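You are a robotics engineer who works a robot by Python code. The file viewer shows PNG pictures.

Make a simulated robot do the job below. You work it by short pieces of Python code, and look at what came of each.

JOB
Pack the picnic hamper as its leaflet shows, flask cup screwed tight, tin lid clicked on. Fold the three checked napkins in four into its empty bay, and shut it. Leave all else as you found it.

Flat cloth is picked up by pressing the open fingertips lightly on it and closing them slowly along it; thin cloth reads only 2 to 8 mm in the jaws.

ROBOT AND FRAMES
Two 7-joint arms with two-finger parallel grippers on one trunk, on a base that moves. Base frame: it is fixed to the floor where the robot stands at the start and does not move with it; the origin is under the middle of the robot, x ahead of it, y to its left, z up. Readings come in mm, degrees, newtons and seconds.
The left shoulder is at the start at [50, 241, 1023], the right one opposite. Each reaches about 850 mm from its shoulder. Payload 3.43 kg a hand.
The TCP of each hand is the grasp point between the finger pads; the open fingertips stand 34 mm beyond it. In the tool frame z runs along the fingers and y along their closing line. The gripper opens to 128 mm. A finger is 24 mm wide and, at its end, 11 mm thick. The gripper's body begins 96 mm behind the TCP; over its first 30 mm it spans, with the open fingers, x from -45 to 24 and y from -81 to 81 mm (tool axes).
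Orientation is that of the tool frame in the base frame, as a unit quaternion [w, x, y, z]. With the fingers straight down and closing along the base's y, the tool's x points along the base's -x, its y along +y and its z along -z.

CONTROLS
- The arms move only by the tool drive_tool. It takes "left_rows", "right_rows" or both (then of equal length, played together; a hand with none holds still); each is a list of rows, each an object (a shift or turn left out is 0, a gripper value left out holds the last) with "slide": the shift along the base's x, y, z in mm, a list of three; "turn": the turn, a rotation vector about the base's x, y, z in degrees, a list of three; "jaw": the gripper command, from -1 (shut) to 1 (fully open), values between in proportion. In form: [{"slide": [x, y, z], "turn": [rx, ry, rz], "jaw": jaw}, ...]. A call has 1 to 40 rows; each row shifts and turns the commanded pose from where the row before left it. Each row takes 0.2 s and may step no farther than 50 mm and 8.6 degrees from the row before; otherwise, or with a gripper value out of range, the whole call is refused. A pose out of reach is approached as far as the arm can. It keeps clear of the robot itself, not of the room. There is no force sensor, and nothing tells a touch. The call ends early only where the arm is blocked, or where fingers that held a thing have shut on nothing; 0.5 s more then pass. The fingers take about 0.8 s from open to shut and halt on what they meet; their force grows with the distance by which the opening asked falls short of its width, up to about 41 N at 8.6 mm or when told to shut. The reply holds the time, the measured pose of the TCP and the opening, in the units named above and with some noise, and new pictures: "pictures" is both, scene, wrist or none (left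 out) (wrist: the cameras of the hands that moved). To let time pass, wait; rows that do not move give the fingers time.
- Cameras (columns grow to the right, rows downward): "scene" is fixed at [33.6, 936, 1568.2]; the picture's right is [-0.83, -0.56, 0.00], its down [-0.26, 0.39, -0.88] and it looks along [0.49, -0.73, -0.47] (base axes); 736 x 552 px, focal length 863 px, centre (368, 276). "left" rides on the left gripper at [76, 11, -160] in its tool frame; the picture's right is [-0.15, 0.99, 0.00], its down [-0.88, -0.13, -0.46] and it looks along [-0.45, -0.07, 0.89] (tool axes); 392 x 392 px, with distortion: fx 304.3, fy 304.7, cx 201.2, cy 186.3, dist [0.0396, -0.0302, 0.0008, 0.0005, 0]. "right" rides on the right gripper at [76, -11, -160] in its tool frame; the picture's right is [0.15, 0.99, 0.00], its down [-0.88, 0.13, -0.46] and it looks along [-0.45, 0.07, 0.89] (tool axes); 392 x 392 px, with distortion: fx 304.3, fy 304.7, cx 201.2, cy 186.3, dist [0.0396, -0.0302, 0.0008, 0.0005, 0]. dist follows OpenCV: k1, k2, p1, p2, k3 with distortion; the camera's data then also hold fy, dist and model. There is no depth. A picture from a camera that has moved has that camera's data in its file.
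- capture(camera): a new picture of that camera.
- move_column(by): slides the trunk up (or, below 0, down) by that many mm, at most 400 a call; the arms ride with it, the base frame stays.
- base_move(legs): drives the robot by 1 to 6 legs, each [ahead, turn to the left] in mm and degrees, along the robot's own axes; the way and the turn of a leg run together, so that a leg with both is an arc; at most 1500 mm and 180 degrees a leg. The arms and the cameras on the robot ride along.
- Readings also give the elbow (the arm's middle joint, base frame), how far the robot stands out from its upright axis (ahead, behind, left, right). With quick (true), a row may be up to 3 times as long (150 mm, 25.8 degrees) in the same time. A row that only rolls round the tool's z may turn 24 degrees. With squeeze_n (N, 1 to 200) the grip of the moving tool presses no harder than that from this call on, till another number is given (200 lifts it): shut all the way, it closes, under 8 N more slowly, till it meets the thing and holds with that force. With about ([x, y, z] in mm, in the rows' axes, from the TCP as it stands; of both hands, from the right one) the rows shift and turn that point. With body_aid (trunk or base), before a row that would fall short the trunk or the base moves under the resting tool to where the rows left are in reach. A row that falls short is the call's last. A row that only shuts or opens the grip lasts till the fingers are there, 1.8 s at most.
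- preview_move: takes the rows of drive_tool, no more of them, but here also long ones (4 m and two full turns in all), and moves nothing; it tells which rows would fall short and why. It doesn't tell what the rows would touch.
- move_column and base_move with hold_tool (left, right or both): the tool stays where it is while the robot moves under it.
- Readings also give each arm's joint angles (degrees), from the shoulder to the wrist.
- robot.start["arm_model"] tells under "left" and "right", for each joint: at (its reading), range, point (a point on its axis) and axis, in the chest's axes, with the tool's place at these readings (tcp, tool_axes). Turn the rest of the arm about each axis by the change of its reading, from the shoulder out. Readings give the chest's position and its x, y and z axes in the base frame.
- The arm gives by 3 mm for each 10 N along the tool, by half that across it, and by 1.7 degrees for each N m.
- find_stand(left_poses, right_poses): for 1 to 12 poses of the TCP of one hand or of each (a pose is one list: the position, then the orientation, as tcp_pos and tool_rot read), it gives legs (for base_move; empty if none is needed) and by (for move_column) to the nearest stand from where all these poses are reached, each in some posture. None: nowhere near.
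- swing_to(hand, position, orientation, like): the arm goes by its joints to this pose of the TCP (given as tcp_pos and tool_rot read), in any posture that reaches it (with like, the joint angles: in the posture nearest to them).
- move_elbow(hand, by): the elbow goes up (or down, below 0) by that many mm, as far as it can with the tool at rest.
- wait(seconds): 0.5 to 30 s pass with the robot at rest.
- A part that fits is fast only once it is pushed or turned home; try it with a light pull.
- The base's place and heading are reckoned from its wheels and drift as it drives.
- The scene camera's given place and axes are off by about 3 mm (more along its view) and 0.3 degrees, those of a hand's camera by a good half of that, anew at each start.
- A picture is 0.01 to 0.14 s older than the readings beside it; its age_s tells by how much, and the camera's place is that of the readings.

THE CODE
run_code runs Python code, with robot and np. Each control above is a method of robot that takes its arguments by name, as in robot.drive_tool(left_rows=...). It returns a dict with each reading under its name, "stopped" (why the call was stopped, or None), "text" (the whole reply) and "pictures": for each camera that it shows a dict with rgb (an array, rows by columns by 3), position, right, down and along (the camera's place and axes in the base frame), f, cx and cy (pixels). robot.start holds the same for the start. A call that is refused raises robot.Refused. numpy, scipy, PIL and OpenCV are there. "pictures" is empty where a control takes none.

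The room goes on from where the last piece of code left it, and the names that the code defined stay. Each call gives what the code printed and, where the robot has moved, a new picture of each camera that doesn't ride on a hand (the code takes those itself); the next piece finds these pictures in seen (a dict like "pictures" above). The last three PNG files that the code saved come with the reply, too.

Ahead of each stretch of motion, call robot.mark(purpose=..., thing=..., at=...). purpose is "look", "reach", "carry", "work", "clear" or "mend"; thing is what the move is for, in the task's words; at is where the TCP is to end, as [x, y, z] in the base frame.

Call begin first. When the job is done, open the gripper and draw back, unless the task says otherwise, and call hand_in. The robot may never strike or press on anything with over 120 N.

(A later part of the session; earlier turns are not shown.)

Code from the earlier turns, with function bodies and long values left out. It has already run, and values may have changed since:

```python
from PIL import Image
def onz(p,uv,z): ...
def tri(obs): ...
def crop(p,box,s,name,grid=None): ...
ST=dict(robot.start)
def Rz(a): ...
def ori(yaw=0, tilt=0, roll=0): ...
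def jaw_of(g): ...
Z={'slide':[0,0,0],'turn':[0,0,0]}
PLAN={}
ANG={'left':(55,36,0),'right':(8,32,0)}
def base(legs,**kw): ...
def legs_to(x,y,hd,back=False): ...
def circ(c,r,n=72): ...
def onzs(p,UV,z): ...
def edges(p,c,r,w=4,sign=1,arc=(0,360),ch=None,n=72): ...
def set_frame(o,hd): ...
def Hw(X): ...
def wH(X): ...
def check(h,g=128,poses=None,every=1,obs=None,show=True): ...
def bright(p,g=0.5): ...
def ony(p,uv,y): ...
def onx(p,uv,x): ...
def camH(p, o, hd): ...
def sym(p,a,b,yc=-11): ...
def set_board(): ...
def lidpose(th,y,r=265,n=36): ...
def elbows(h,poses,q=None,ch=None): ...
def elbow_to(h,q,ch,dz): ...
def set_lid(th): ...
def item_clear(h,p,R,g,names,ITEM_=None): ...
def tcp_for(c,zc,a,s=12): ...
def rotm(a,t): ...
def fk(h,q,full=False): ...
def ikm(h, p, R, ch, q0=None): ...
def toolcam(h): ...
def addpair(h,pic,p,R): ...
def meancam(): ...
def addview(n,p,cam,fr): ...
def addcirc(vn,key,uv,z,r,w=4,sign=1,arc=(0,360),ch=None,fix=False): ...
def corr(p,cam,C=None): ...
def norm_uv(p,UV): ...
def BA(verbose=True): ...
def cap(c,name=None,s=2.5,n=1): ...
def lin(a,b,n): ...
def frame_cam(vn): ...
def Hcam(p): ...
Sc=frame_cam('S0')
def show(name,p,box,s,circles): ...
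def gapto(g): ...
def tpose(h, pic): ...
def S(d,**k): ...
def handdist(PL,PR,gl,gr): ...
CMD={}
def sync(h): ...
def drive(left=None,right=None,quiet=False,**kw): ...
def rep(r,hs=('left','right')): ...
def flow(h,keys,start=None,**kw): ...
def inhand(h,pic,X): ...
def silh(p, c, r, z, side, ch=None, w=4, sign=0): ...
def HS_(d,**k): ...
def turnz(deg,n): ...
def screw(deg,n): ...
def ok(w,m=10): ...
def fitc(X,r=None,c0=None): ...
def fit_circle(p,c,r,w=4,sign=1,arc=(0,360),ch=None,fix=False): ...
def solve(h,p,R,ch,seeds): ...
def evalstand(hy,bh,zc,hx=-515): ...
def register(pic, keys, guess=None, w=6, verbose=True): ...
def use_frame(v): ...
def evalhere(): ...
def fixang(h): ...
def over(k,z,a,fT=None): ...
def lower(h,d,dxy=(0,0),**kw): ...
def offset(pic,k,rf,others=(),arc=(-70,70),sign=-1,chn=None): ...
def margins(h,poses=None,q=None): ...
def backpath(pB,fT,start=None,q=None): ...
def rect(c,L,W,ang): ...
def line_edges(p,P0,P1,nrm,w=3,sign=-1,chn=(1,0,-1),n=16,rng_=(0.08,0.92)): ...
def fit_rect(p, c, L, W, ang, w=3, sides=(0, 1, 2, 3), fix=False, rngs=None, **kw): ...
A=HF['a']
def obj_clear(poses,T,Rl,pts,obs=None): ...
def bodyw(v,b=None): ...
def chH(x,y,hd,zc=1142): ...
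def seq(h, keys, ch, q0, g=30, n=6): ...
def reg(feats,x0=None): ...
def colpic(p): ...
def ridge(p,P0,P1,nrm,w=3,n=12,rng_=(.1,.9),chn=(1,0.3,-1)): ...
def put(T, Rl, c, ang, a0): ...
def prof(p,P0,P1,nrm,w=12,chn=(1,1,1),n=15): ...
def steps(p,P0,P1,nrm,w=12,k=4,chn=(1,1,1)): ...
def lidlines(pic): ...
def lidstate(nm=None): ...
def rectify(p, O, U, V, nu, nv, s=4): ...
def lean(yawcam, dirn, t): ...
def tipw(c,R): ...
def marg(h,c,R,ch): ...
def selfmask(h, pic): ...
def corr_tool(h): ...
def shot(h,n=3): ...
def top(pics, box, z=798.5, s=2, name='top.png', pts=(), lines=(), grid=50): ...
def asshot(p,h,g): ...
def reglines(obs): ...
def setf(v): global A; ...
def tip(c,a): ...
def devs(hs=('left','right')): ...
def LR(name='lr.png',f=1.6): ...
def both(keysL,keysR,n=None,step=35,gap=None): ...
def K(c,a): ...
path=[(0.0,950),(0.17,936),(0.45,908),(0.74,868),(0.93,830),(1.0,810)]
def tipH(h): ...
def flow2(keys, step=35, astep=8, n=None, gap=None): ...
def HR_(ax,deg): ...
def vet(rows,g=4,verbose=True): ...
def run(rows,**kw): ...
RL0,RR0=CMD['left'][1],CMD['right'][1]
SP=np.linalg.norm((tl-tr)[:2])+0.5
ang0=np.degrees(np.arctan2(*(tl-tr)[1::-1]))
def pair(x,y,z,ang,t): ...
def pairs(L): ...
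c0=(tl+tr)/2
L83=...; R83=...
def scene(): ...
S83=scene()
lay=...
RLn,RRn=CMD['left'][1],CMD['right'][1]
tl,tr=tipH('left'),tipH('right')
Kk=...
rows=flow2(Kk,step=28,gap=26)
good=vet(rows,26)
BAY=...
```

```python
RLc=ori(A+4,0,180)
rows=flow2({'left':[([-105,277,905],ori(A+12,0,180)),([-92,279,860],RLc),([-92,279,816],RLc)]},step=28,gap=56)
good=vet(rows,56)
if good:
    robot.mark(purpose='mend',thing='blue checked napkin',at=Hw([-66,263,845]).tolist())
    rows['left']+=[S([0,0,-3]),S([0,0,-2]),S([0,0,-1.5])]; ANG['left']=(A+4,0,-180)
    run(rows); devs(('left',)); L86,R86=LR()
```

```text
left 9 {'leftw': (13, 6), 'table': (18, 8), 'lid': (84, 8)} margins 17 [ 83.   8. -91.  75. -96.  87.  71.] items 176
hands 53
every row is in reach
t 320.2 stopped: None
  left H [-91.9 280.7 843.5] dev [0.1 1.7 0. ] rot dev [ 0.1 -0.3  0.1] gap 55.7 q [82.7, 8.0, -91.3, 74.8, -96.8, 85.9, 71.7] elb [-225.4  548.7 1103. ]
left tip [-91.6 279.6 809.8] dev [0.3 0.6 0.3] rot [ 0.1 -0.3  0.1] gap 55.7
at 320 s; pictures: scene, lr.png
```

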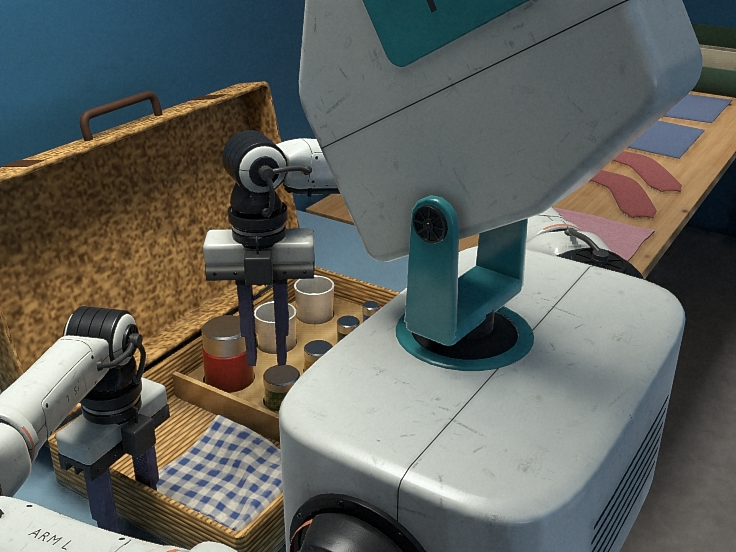

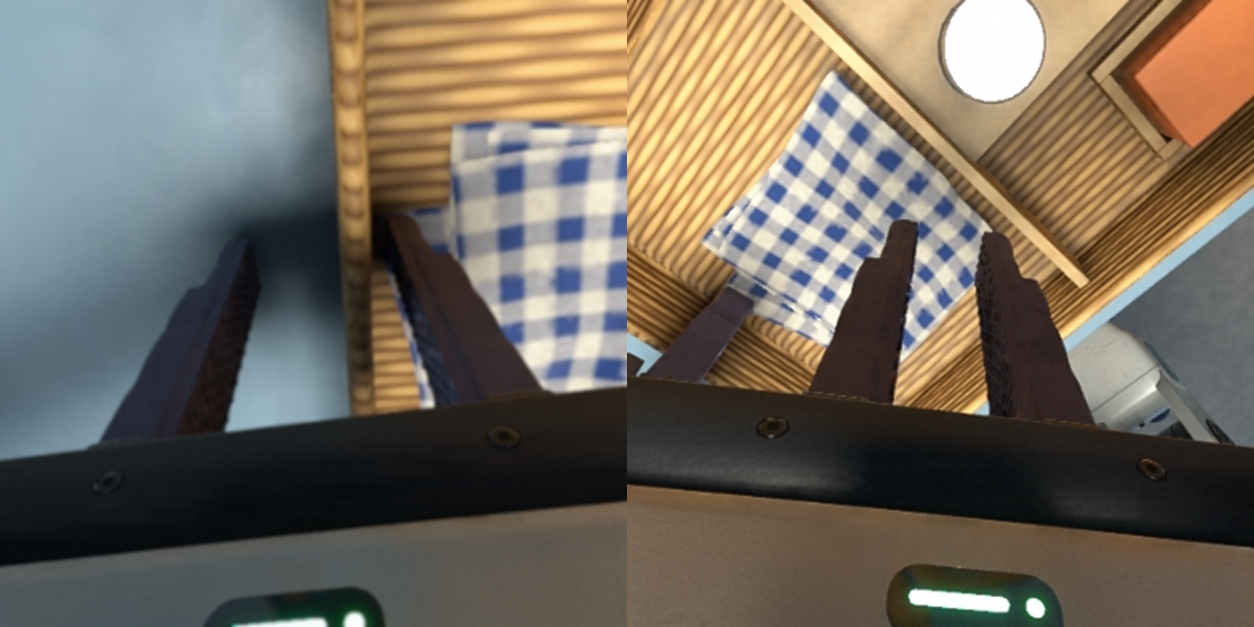

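```python
drive(left=[S([0,0,-1.6])]+[HS_([6.5,-4.2,0])]*4+[dict(Z)]); devs(('left',)); L87,R87=LR()
```

```text
t 321.6 stopped: None
  left H [-66.5 264.1 843.2] dev [-0.5  1.9  1.3] rot dev [-0.2 -0.  -0. ] gap 55.4 q [82.6, 2.5, -90.8, 63.5, -96.0, 85.6, 65.8] elb [-225.1  518.6 1103. ]
left tip [-66.4 262.9 809.6] dev [-0.4  0.9  1.7] rot [-0.3  0.   0. ] gap 55.4
at 322 s; pictures: scene, lr.png
```

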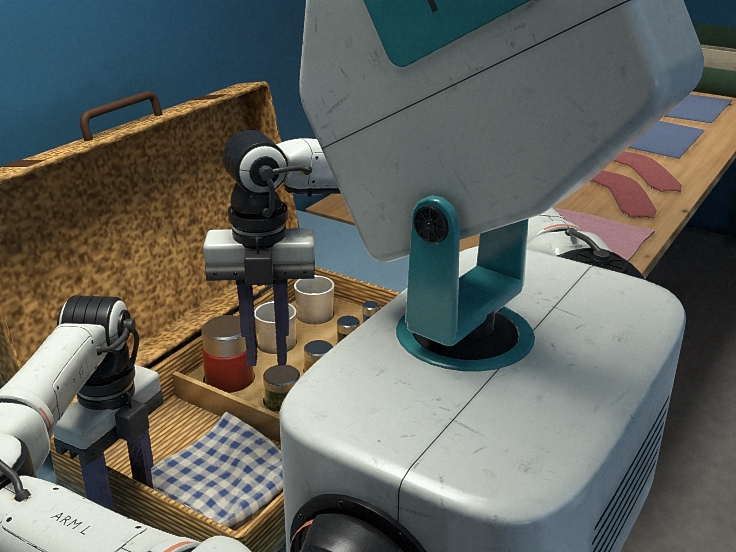

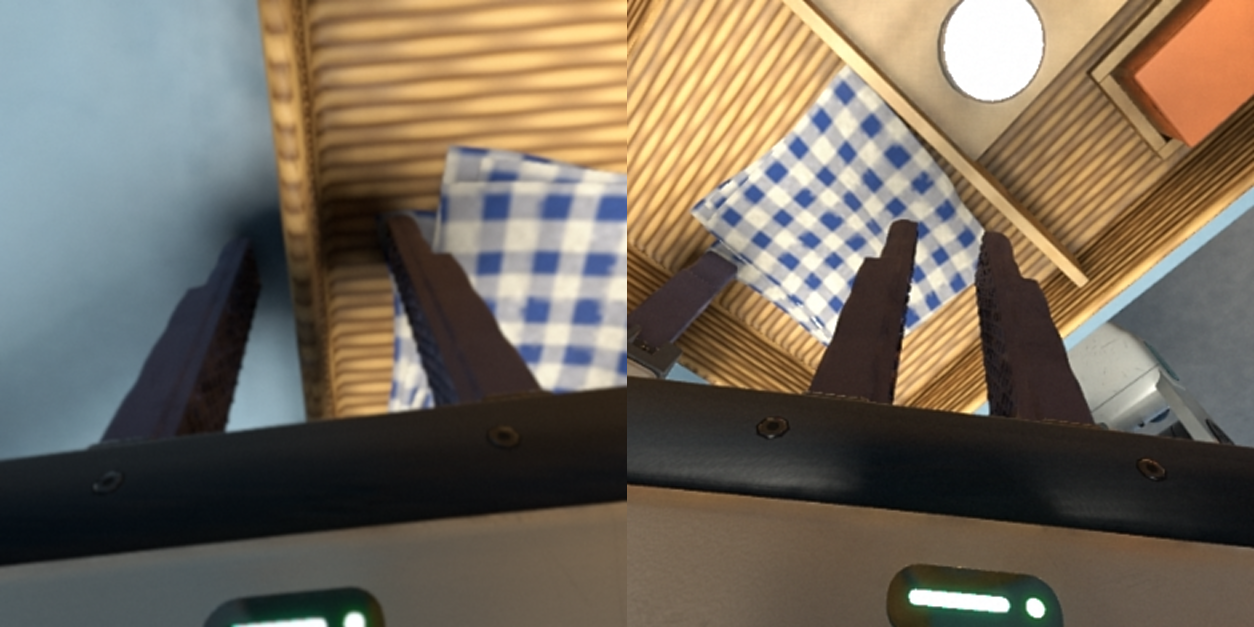

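```python
tl=tipH('left')
rows=flow2({'left':[(tl+[0,3,35],RLc),(tl+[-10,8,90],RLc),([-185,305,950],ori(A+10,0,180))]},step=34,gap=56)
if vet(rows,56):
    robot.mark(purpose='clear',thing='blue checked napkin',at=PLAN['left'][-1][0].tolist())
    run(rows); L88,R88=LR()
    a=top([L88],(-280,60,30,290),815,2.2,'t2.png',lines=BAY); b=top([R88],(-280,60,30,290),815,2.2,'t2.png',lines=BAY); Image.fromarray(np.hstack([np.array(a),np.array(b)])).save('t2.png')
```

```text
left 7 {'leftw': (17, 0), 'table': (42, 0), 'lid': (63, 0)} margins 16 [ 94.  17. -81. 101. -84.  99.  95.] items 162
hands 53
every row is in reach
t 323.5 stopped: None
  left H [-184.6  307.2  983.9] dev [ 0.4  2.2 -0.1] rot dev [-0.1 -0.2  0.1] gap 55.7 q [94.6, 17.7, -81.3, 101.2, -83.9, 98.9, 94.8] elb [-232.2  600.8 1171. ]
at 323 s; pictures: scene, lr.png, t2.png
```

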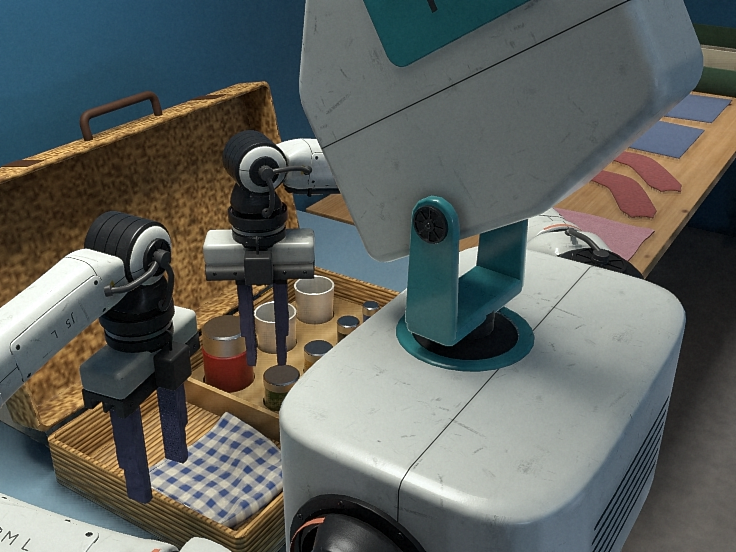

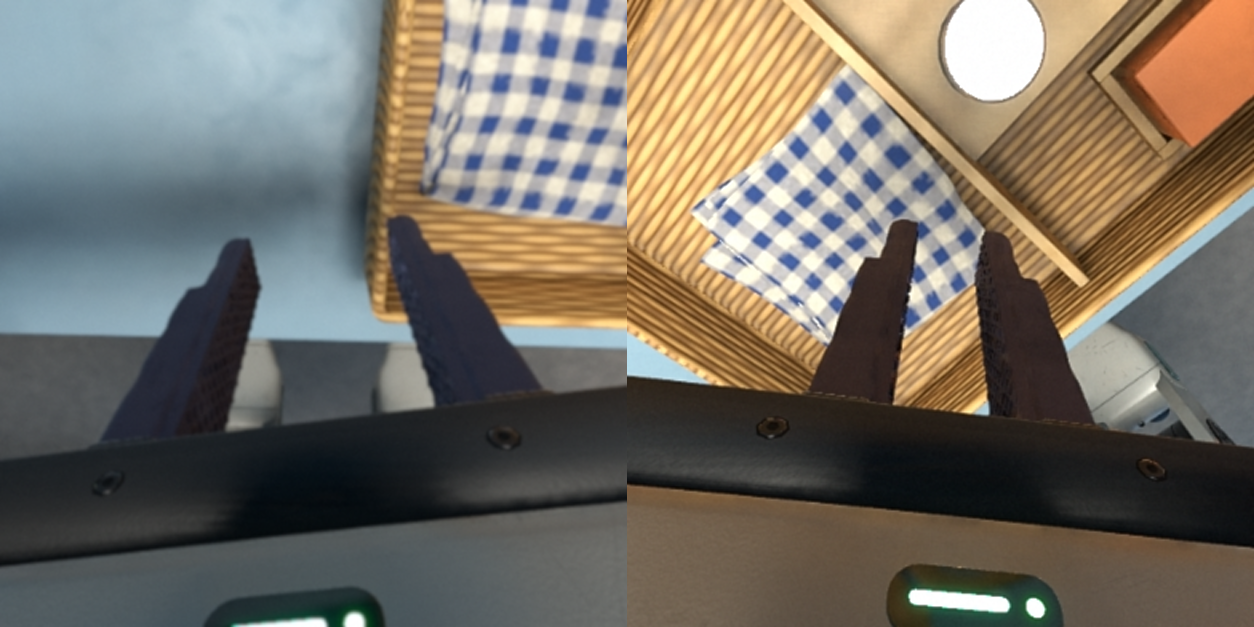

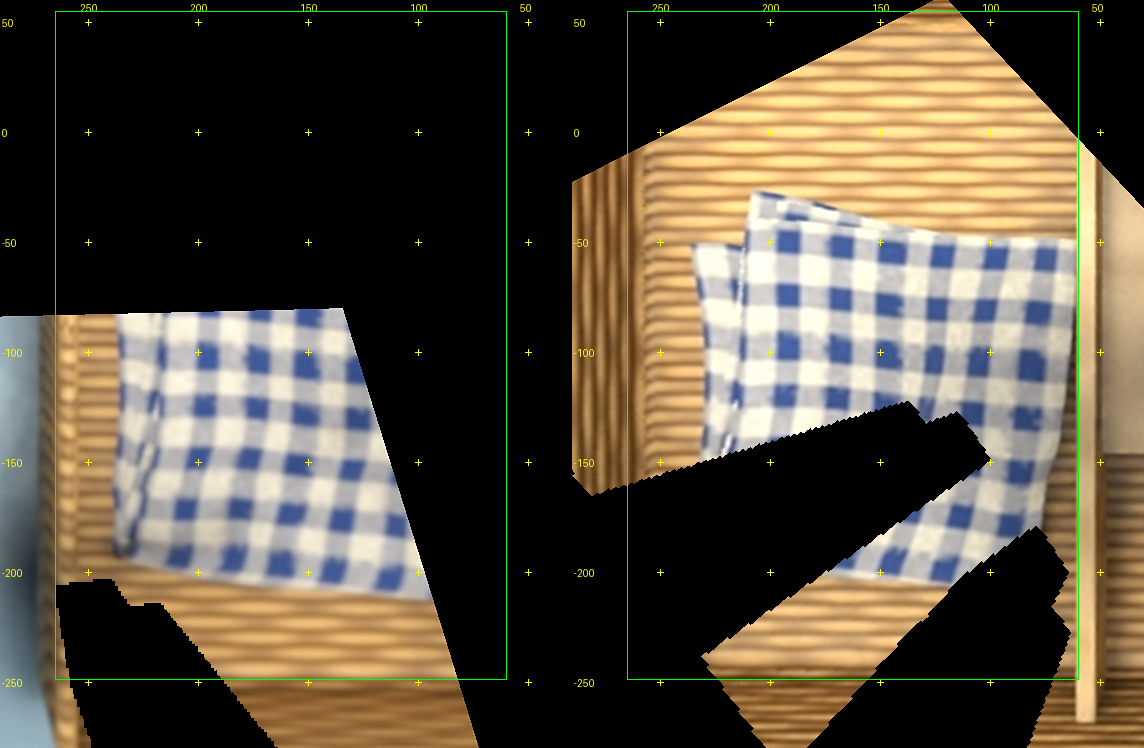

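```python
w=Hw([-568,655,0]); legs=legs_to(w[0],w[1],A+27); legs[0][1]-=1.5; legs[2][1]+=3; print(legs)
robot.mark(purpose='reach',thing='green checked napkin',at=(np.array([w[0],w[1],0])+Rz(A+27)@[400,25,984]).tolist())
r=base(legs)
sync('right');sync('left'); fixang('left'); fixang('right')
print(wH([*ST['robot x, y, heading'][:2],0]),ST['robot x, y, heading'][2]-A)
L89,R89=LR(); top([L89,R89],(-360,100,500,1100),800.5,1.8,'t2.png')
```

```text
[[0, np.float64(86.2918853642148)], [np.float64(368.4121868888697), 0], [0, np.float64(-57.49058775523736)]]
t 332.1 stopped: None
  left [ 520.7 1056.9  983.6] z [0.0, 0.0, -1.0] y [0.68, -0.73, 0.0] gap 55.7 q [94.6, 17.5, -81.3, 101.0, -83.9, 99.0, 94.7] elb [322.0, 1278.0, 1170.0]
  right [685.5 881.  983.6] z [0.0, 0.0, -1.0] y [-0.38, -0.92, -0.0] gap 26.3 q [94.6, 47.3, -81.9, 105.1, -84.1, 100.0, 113.3] elb [669.0, 585.0, 1164.0]
  base [198.4, 825.2, 32.4] chest [194.5, 823.9, 1143.4]
[-577.5  660.9    0. ] 31.09870239102257
at 332 s; pictures: scene, lr.png, t2.png
```

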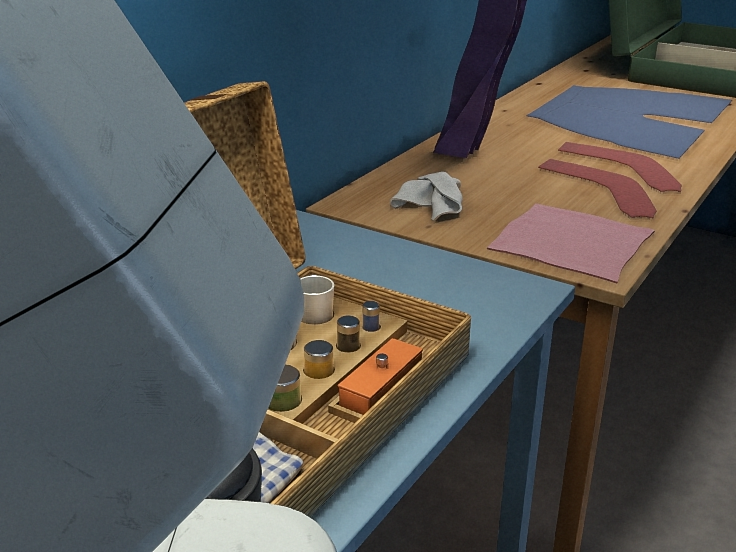

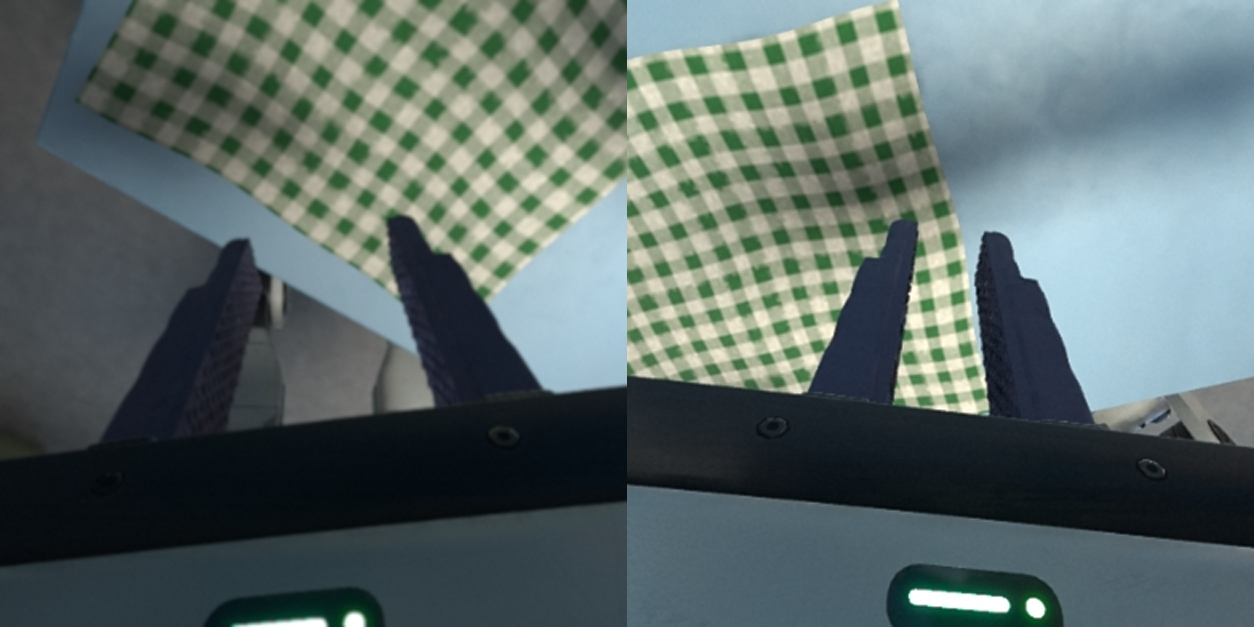

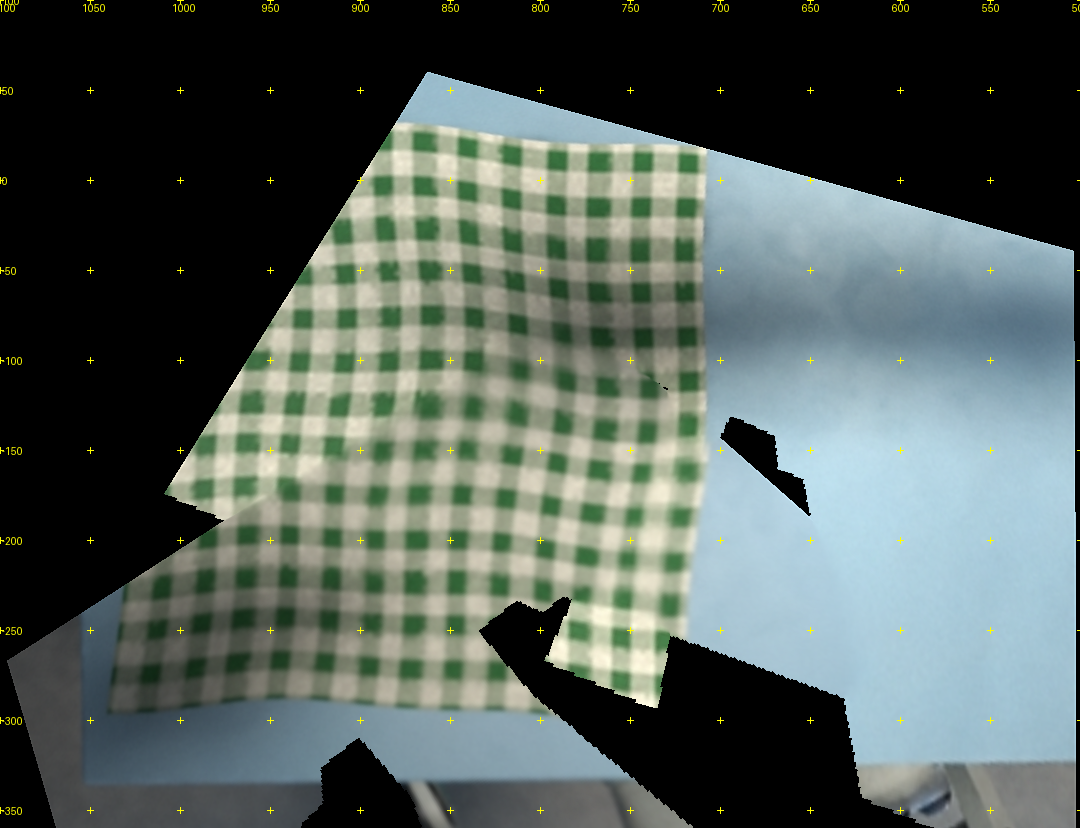

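```python
setf(reglines([((-323.5,560),0,-318),((-335.5,1040),0,-318),((-110,707.5),1,692),((-240,717),1,699.5)]))
print(wH([*ST['robot x, y, heading'][:2],0]),ST['robot x, y, heading'][2]-A,tipH('left'),tipH('right'))
rows=flow2({'left':[([-250,865,935],ori(A+12,0,180)),([-245,862,915],ori(A,0,180))],'right':[([-45,800,945],ori(A-8,2,180)),([10,858,918],ori(A,3,180))]},step=32,gap=54)
if vet(rows,54):
    robot.mark(purpose='reach',thing='green checked napkin',at=Hw([18,860,836]).tolist())
    ANG['left']=(A,0,-180);ANG['right']=(A,3,180)
    run(rows); L90,R90=LR(); top([L90,R90,L89,R89][:2],(-340,120,640,1080),800.5,2.2,'t2.png')
```

```text
frame [796.3 198.1   2.6] [ 0.7 -0.7 -2.4  2.4]
[-569.1  653.4    0. ] 29.82426637272621 [-236.5  869.1  950. ] [-79.2 687.4 949.6]
left 7 {'table': (118, 6), 'wall': (492, 0), 'front': (535, 6)} margins 16 [ 90.  18. -83. 104. -88.  97.  57.] items 783
right 7 {'table': (120, 6), 'lid': (220, 0), 'wall': (250, 6)} margins 15 [ 93.  12. -86.  52. -93.  94.  70.] items 622
hands 59
every row is in reach
t 334.0 stopped: None
  left H [-245.4  862.7  948.4] dev [-0.4  0.7 -0.6] rot dev [ 0.1 -0.1  0.2] gap 55.7 q [90.3, 17.8, -82.9, 104.3, -88.0, 97.0, 57.0] elb [-424.2 1101.1 1147. ]
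  right H [  7.8 857.  952.1] dev [-0.5 -1.   0.1] rot dev [-0.1  0.1  0.2] gap 54.3 q [92.9, 11.5, -86.1, 52.4, -93.2, 94.4, 70.2] elb [-122.2  582.  1160. ]
at 334 s; pictures: scene, lr.png, t2.png
```

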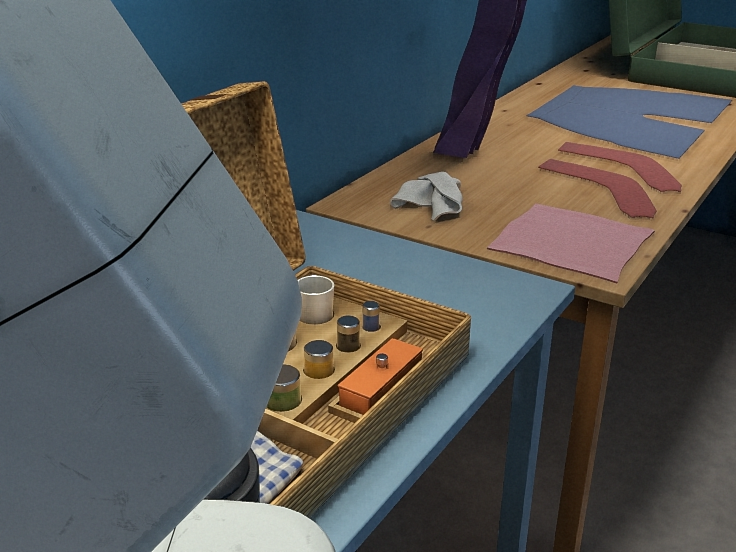

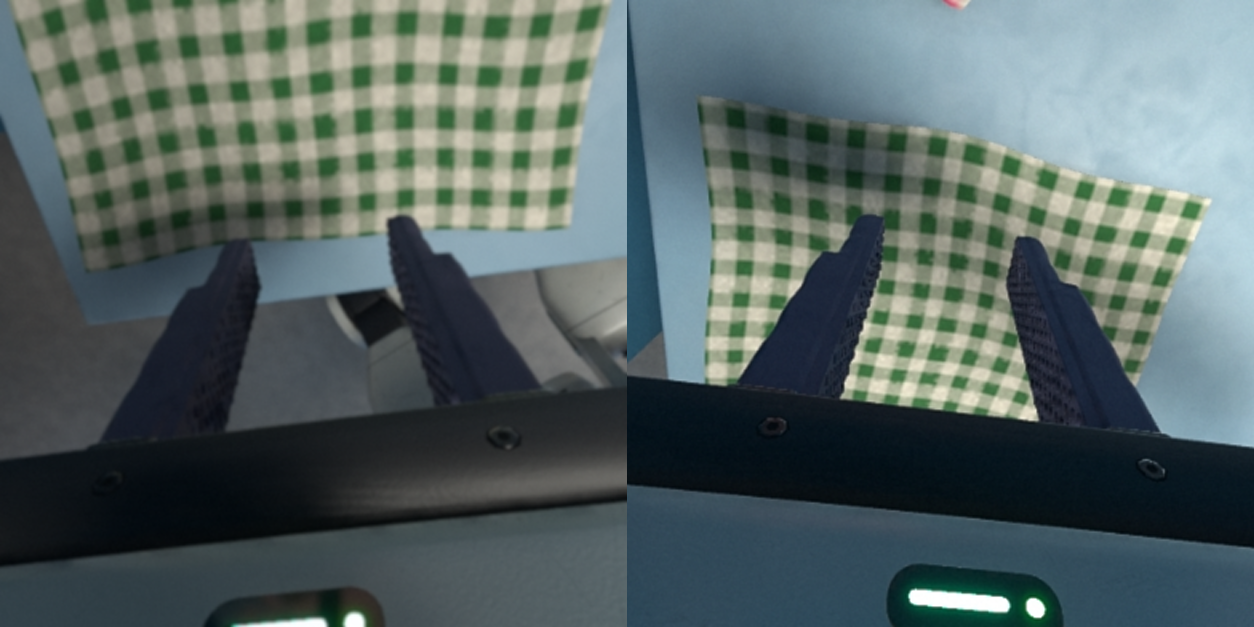

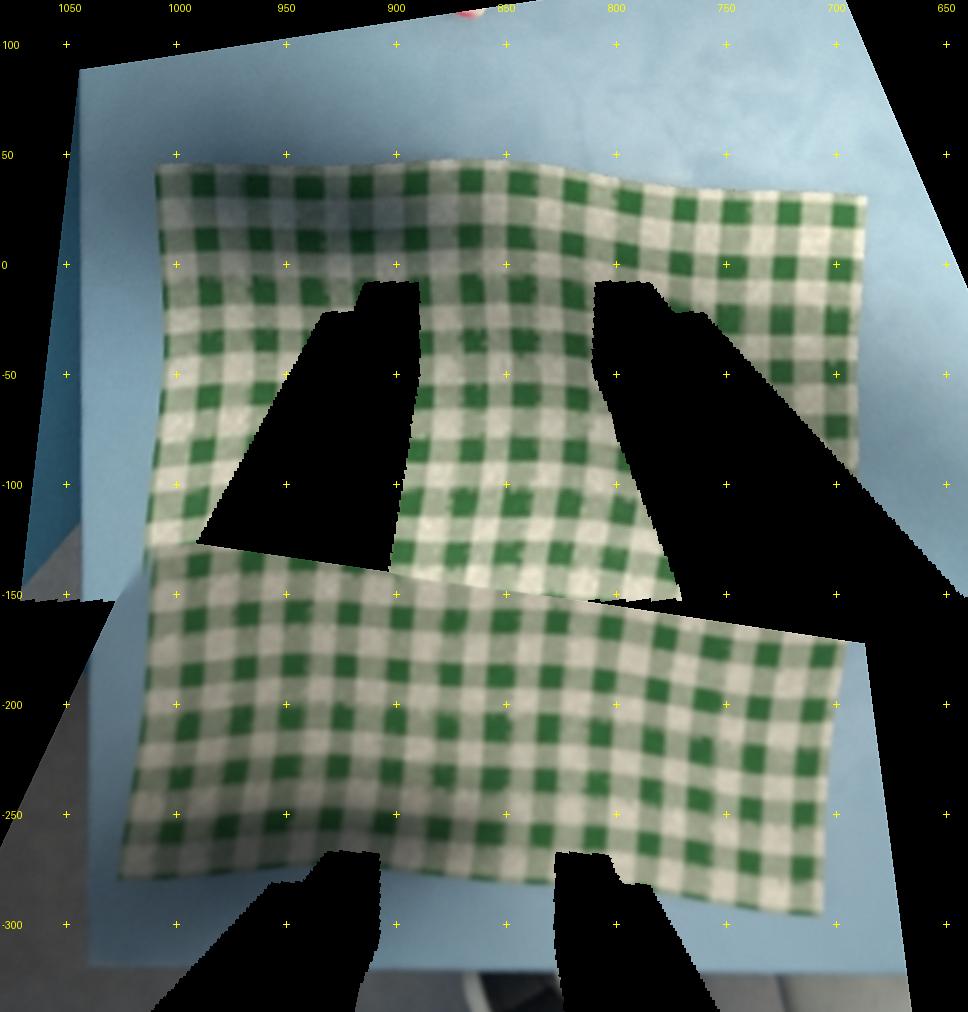

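```python
def touch(hs,want=2.4,maxit=3):
    # bring the press of the fingertips to 'want' mm of give
    for it in range(maxit):
        d=devs(hs); rows={h:[S([0,0,float(np.clip(d[h][2]-want,-3,4))])] for h in hs}
        if all(abs(d[h][2]-want)<1.1 for h in hs): return True
        drive(rows.get('left'),rows.get('right'),quiet=True)
    return False
CL=[gapto(g) for g in(46,38,30,22,14)]+[{'jaw':-1}]
RF=ori(A-3.7,0,180); cL=np.array([-260,868.5,799.6]); cR=np.array([26,851,801.5])
rows=flow2({'left':[(cL+[2,0,35],RF),(cL+[0,0,5],RF)],'right':[(cR+[-2,0,35],RF),(cR+[0,0,5],RF)]},step=24,gap=54)
if vet(rows,54):
    for h in rows: rows[h]+=[S([0,0,-3]),S([0,0,-2])]
    run(rows); print(touch(('left','right'))); L91,R91=LR()
```

```text
left 5 {'table': (7, 4), 'wall': (499, 0), 'front': (515, 4)} margins 20 [  80.   21.  -92.  107. -101.   88.   53.] items 775
right 5 {'table': (9, 4), 'wall': (222, 4), 'leftw': (300, 4)} margins 22 [ 83.   9. -88.  41. -95.  85.  66.] items 734
hands 112
every row is in reach
t 336.1 stopped: None
  left H [-260.   869.4  835.4] dev [-0.   0.9  1.8] rot dev [-0.  -0.2  0.1] gap 51.5 q [79.5, 20.7, -92.0, 106.8, -101.2, 87.3, 53.4] elb [-439.8 1109.8 1089. ]
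  right H [ 25.2 850.7 838.5] dev [-0.8 -0.3  3. ] rot dev [ 0.2 -0.  -0. ] gap 54.3 q [82.4, 8.8, -88.4, 41.6, -95.2, 84.6, 66.2] elb [-129.7  594.3 1103. ]
left tip [-259.9  868.4  801.6] dev [ 0.1 -0.1  2. ] rot [-0.1 -0.1  0.1] gap 51.5
right tip [ 25.8 850.8 804.5] dev [-0.2 -0.2  3. ] rot [ 0.1 -0.1 -0. ] gap 54.3
True
at 336 s; pictures: scene, lr.png
```

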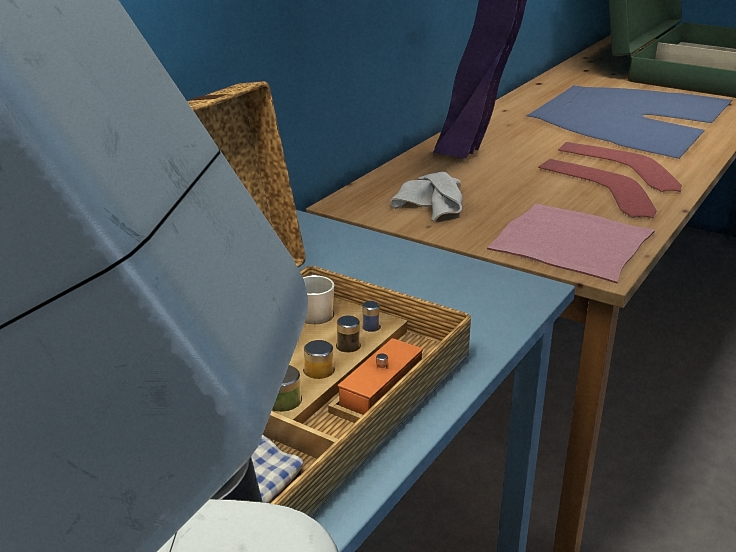

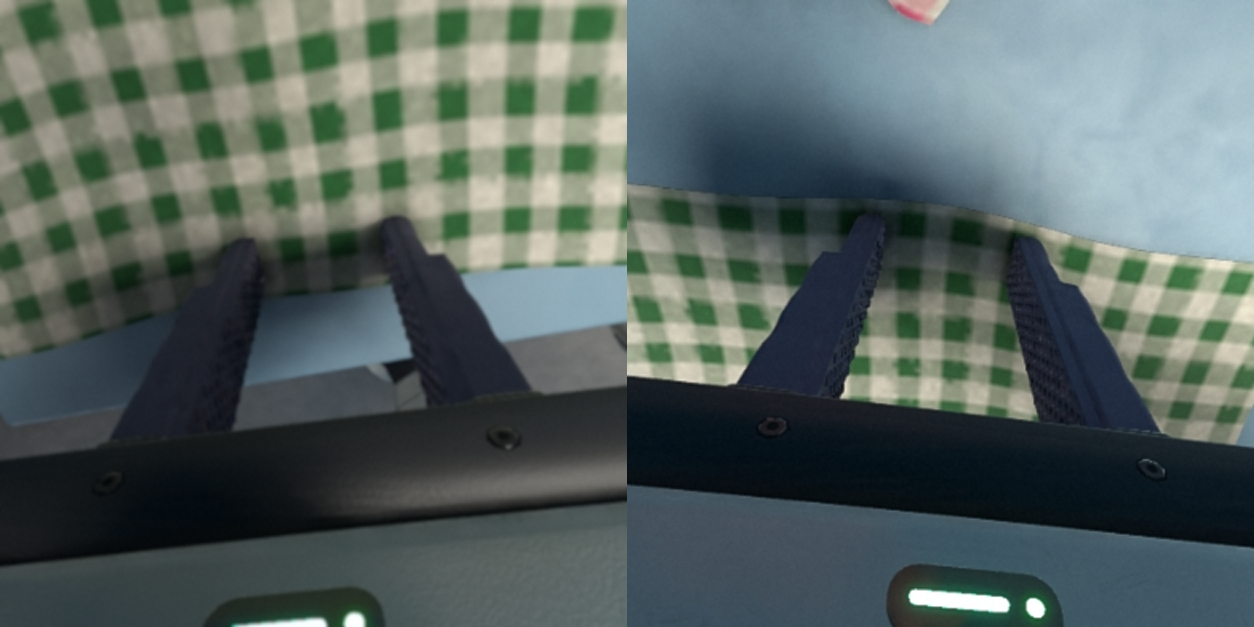

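```python
robot.mark(purpose='work',thing='green checked napkin',at=CMD['right'][0].tolist())
drive(CL,CL); devs(); L92,R92=LR(); top([L92,R92],(-340,120,640,1080),802,2,'t2.png')
```

```text
t 344.5 stopped: None
  left H [-260.3  868.7  835.4] dev [-0.3  0.2  1.8] rot dev [ 0.3 -0.3 -0. ] gap 2.0 q [79.5, 20.5, -92.1, 107.0, -101.4, 87.4, 53.6] elb [-439.9 1108.8 1089. ]
  right H [ 25.8 851.  838.5] dev [-0.2  0.   3. ] rot dev [ 0.5 -0.1  0.2] gap 2.2 q [82.4, 8.9, -88.3, 41.6, -95.2, 84.4, 66.0] elb [-129.7  594.3 1103. ]
left tip [-260.1  867.7  801.7] dev [-0.2 -0.9  2.1] rot [ 0.1 -0.2  0.1] gap 2.0
right tip [ 26.4 851.2 804.6] dev [0.3 0.1 3.1] rot [ 0.3 -0.1  0.2] gap 2.2
at 345 s; pictures: scene, lr.png, t2.png
```

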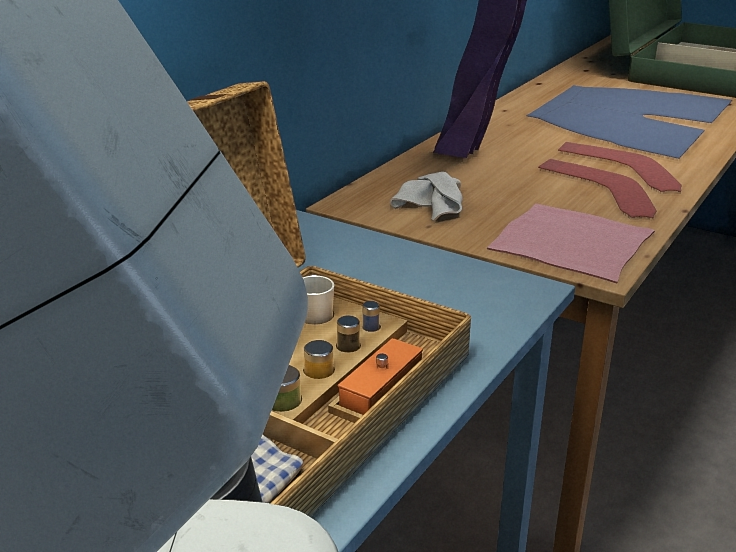

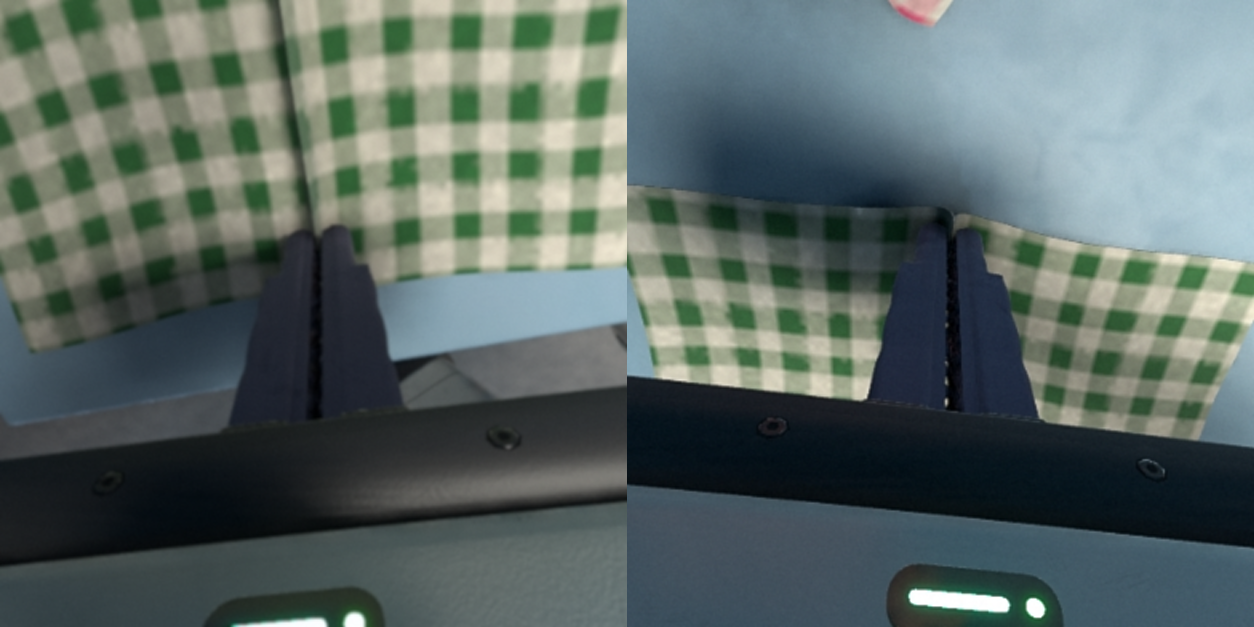

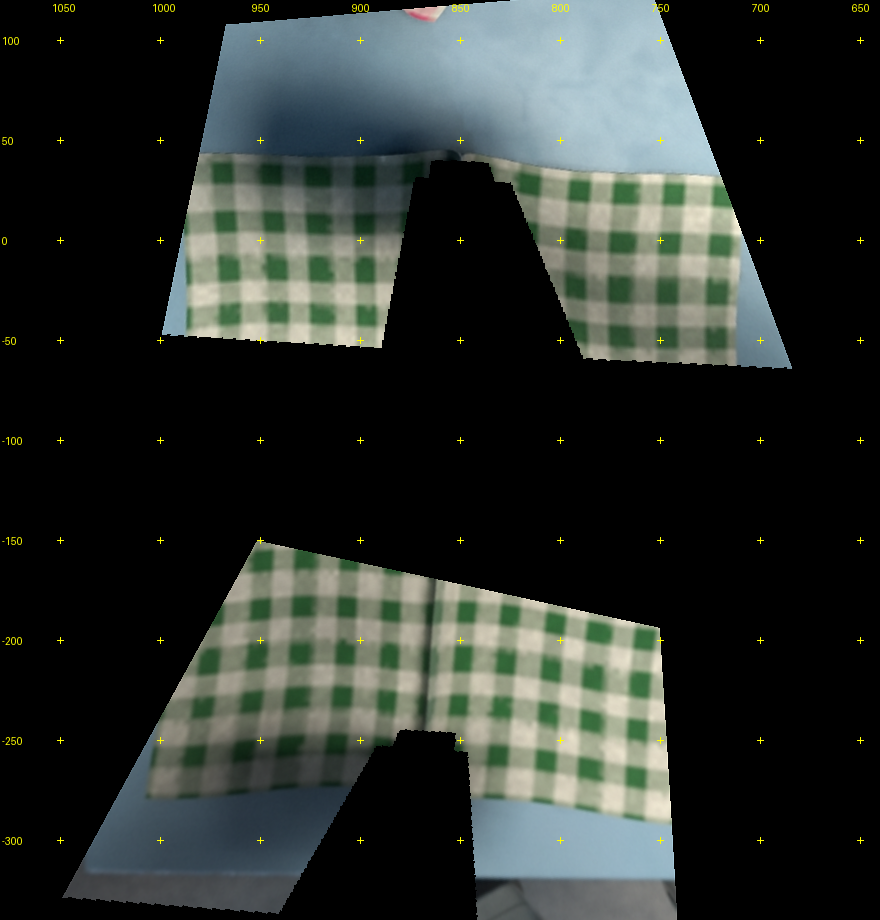

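```python
def setpair():
    global RL0,RR0,SP,ang0,c0
    RL0,RR0=CMD['left'][1],CMD['right'][1]; tl,tr=tipH('left'),tipH('right'); SP=np.linalg.norm((tl-tr)[:2])+0.5; ang0=np.degrees(np.arctan2(*(tl-tr)[1::-1]))%360; c0=(tl+tr)/2; print(SP,ang0,c0)
setpair()
up=[(c0[0],c0[1],830,ang0,0),(c0[0]-3,c0[1]+6,900,ang0+1.5,1),(c0[0]-3,868,952,180,2)]
x=c0[0]-1
lay=[(x,868-s*168,z+1,180,2*(1-s)) for s,z in path[1:]]
rows=flow2(pairs(up+lay),step=22); good=vet(rows)
if good:
    rows=flow2(pairs(up),step=22); robot.mark(purpose='work',thing='green checked napkin',at=Hw([25,700,846]).tolist())
    for h in rows: rows[h]+=[dict(Z)]
    run(rows); L93,R93=LR('lr0.png')
    rows=flow2(pairs(lay),step=20); run(rows); L94,R94=LR(); top([L94,R94],(-340,120,620,920),803,2,'t2.png')
```

```text
287.0349018880597 176.49850495918557 [-117.   859.8  800.5]
left 18 {'table': (14, 17), 'front': (351, 17), 'leftw': (351, 17)} margins 16 [ 81.  -7. -95.  97. -99.  88.  75.] items 612
right 18 {'table': (15, 17), 'lid': (216, 17), 'wall': (222, 0)} margins 18 [ 82.  40. -88.  78. -96.  85.  68.] items 584
hands 140
every row is in reach
t 346.5 stopped: None
  left H [-264.7  869.4  986. ] dev [0.1 1.4 0. ] rot dev [0.2 0.1 0.1] gap 2.0 q [93.3, 21.1, -78.8, 109.7, -84.7, 99.7, 59.5] elb [-437.6 1113.7 1164. ]
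  right H [ 22.  868.1 987.3] dev [-0.4  0.1  0.3] rot dev [-0.1  0.3  0. ] gap 2.2 q [96.4, 5.1, -85.2, 38.1, -91.8, 97.6, 62.9] elb [-137.9  612.7 1180. ]
t 350.4 stopped: None
  left H [-262.   700.8  844.8] dev [-0.5  0.8 -0.2] rot dev [ 0.1 -0.3  0. ] gap 2.0 q [81.3, -7.0, -94.5, 97.6, -99.5, 87.7, 75.3] elb [-358.3  986.  1096. ]
  right H [ 24.7 699.2 846.1] dev [-0.8 -0.8  0.1] rot dev [0.2 0.1 0. ] gap 2.2 q [81.5, 40.3, -87.8, 78.8, -95.6, 85.4, 68.4] elb [-104.1  428.  1107. ]
at 350 s; pictures: scene, lr0.png, lr.png, t2.png
```

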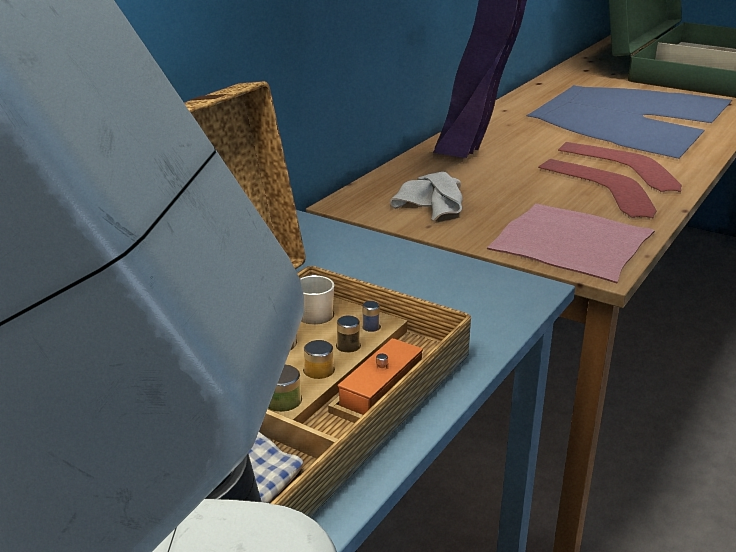

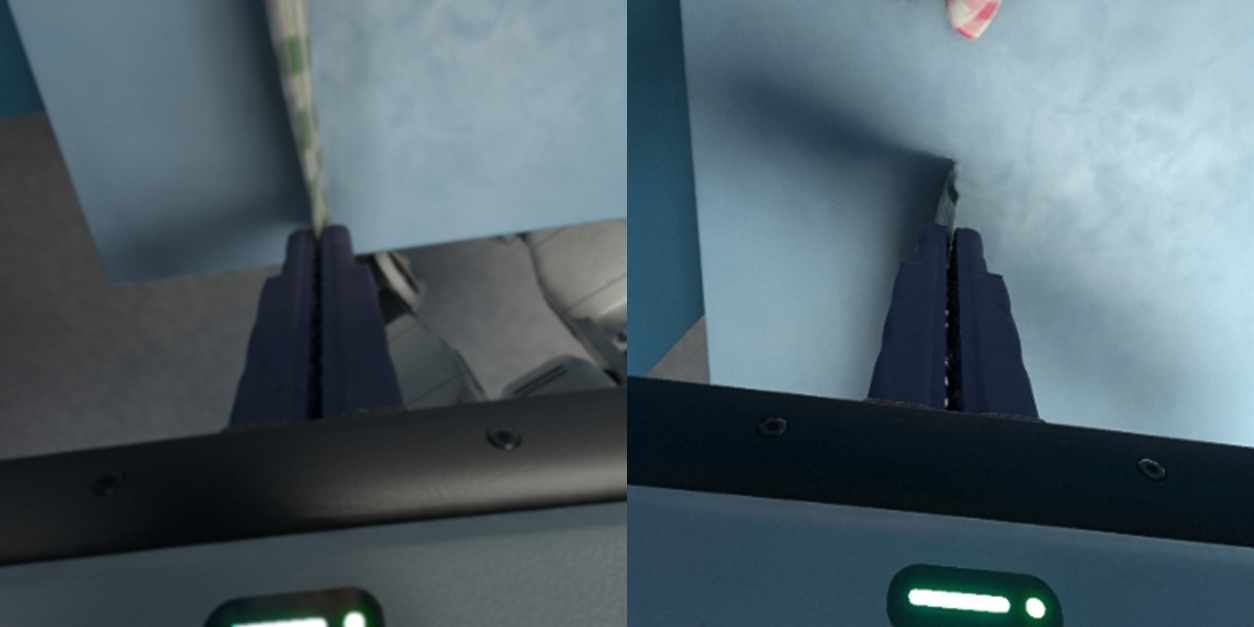

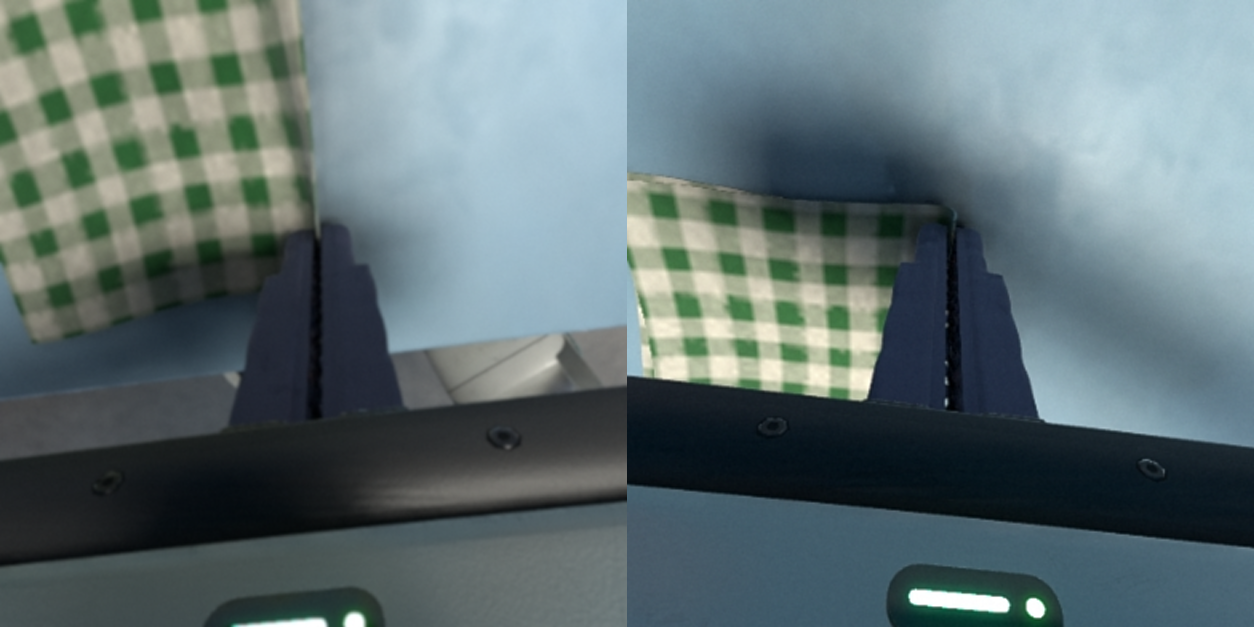

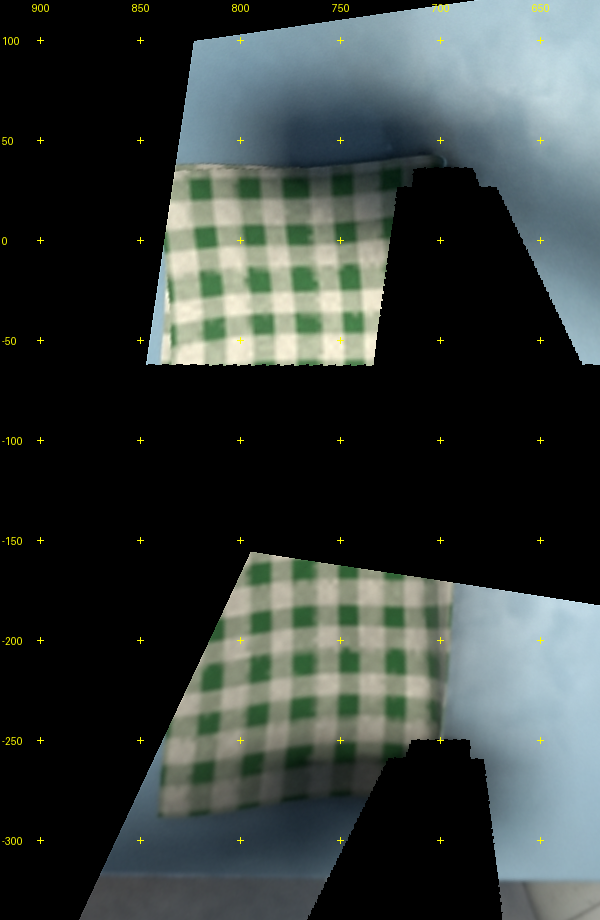

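```python
def release1(name,yc,xc):
    tl,tr=tipH('left'),tipH('right'); RLn,RRn=CMD['left'][1],CMD['right'][1]
    Kk={'left':[(tl+[0,-20,10],RLn),(tl+[7,-17,60],Rz(5)@RLn),([xc-85,yc+38,912],ori(A+50,0,180)),([xc-12,yc+83,920],ori(A+85,0,180))],
        'right':[(tr+[0,-20,10],RRn),(tr+[-7,-19,60],Rz(-3)@RRn),([xc+77,yc-82,912],ori(A-25,0,180)),([xc+5,yc-87,920],ori(A-50,0,180))]}
    rows=flow2(Kk,step=30,gap=26)
    if not vet(rows,26): return False
    for h in rows:
        for x in rows[h][5:]: x['jaw']=jaw_of(54)
        rows[h]=[gapto(26)]+rows[h]
    robot.mark(purpose='clear',thing=name,at=PLAN['right'][-1][0].tolist()); ANG['left']=(A+85,0,-180);ANG['right']=(A-50,0,180)
    run(rows); return True
if release1('green checked napkin',760,-120):
    L95,R95=LR()
    robot.mark(purpose='reach',thing='green checked napkin',at=Hw([-118,697,838]).tolist())
    r=base([[0,A-ST['robot x, y, heading'][2]]],hold_tool='both')
    sync('left');sync('right');fixang('left');fixang('right'); print(wH([*ST['robot x, y, heading'][:2],0]),ST['robot x, y, heading'][2]-A)
    L96,R96=LR(); a=top([L96],(-340,100,640,880),803,2.2,'t2.png'); b=top([R96],(-340,100,640,880),803,2.2,'t2.png'); Image.fromarray(np.hstack([np.array(a),np.array(b)])).save('t2.png')
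```

```text
left 13 {'table': (29, 0), 'front': (335, 0), 'leftw': (335, 0)} margins 12 [ 91.   0. -82.  71. -92.  97. 126.] items 594
right 13 {'table': (30, 0), 'lid': (204, 11), 'wall': (225, 0)} margins 18 [ 91.  51. -83. 115. -86.  97. 144.] items 564
hands 49
every row is in reach
t 354.1 stopped: None
  left H [-131.9  844.3  954. ] dev [0.1 1.3 0. ] rot dev [0.2 0.1 0.3] gap 53.8 q [91.3, 0.1, -83.3, 70.6, -91.2, 97.0, 126.2] elb [-369.7 1022.6 1155. ]
  right H [-115.6  673.   954.1] dev [-0.6 -0.   0.1] rot dev [-0.   0.  -0.2] gap 54.3 q [90.6, 50.6, -82.3, 115.0, -86.2, 97.2, 144.5] elb [-113.5  374.4 1151. ]
t 359.1 stopped: None
  left [ 630.4 1026.4  954.1] z [0.01, -0.0, -1.0] y [1.0, -0.06, 0.01] gap 53.8 q [88.4, 44.7, -79.9, 107.0, -88.7, 98.8, 147.4] elb [468.0, 1276.0, 1143.0]
  right [651.2 855.2 954.4] z [0.0, 0.0, -1.0] y [-0.75, -0.66, -0.0] gap 54.3 q [92.2, 7.7, -84.8, 82.3, -88.6, 95.6, 124.7] elb [561.0, 570.0, 1160.0]
  base [193.1, 821.7, 1.2] chest [194.6, 823.6, 1146.2]
[-574.5  650.1    0. ] -1.3757336272737872
at 359 s; pictures: scene, lr.png, t2.png
```

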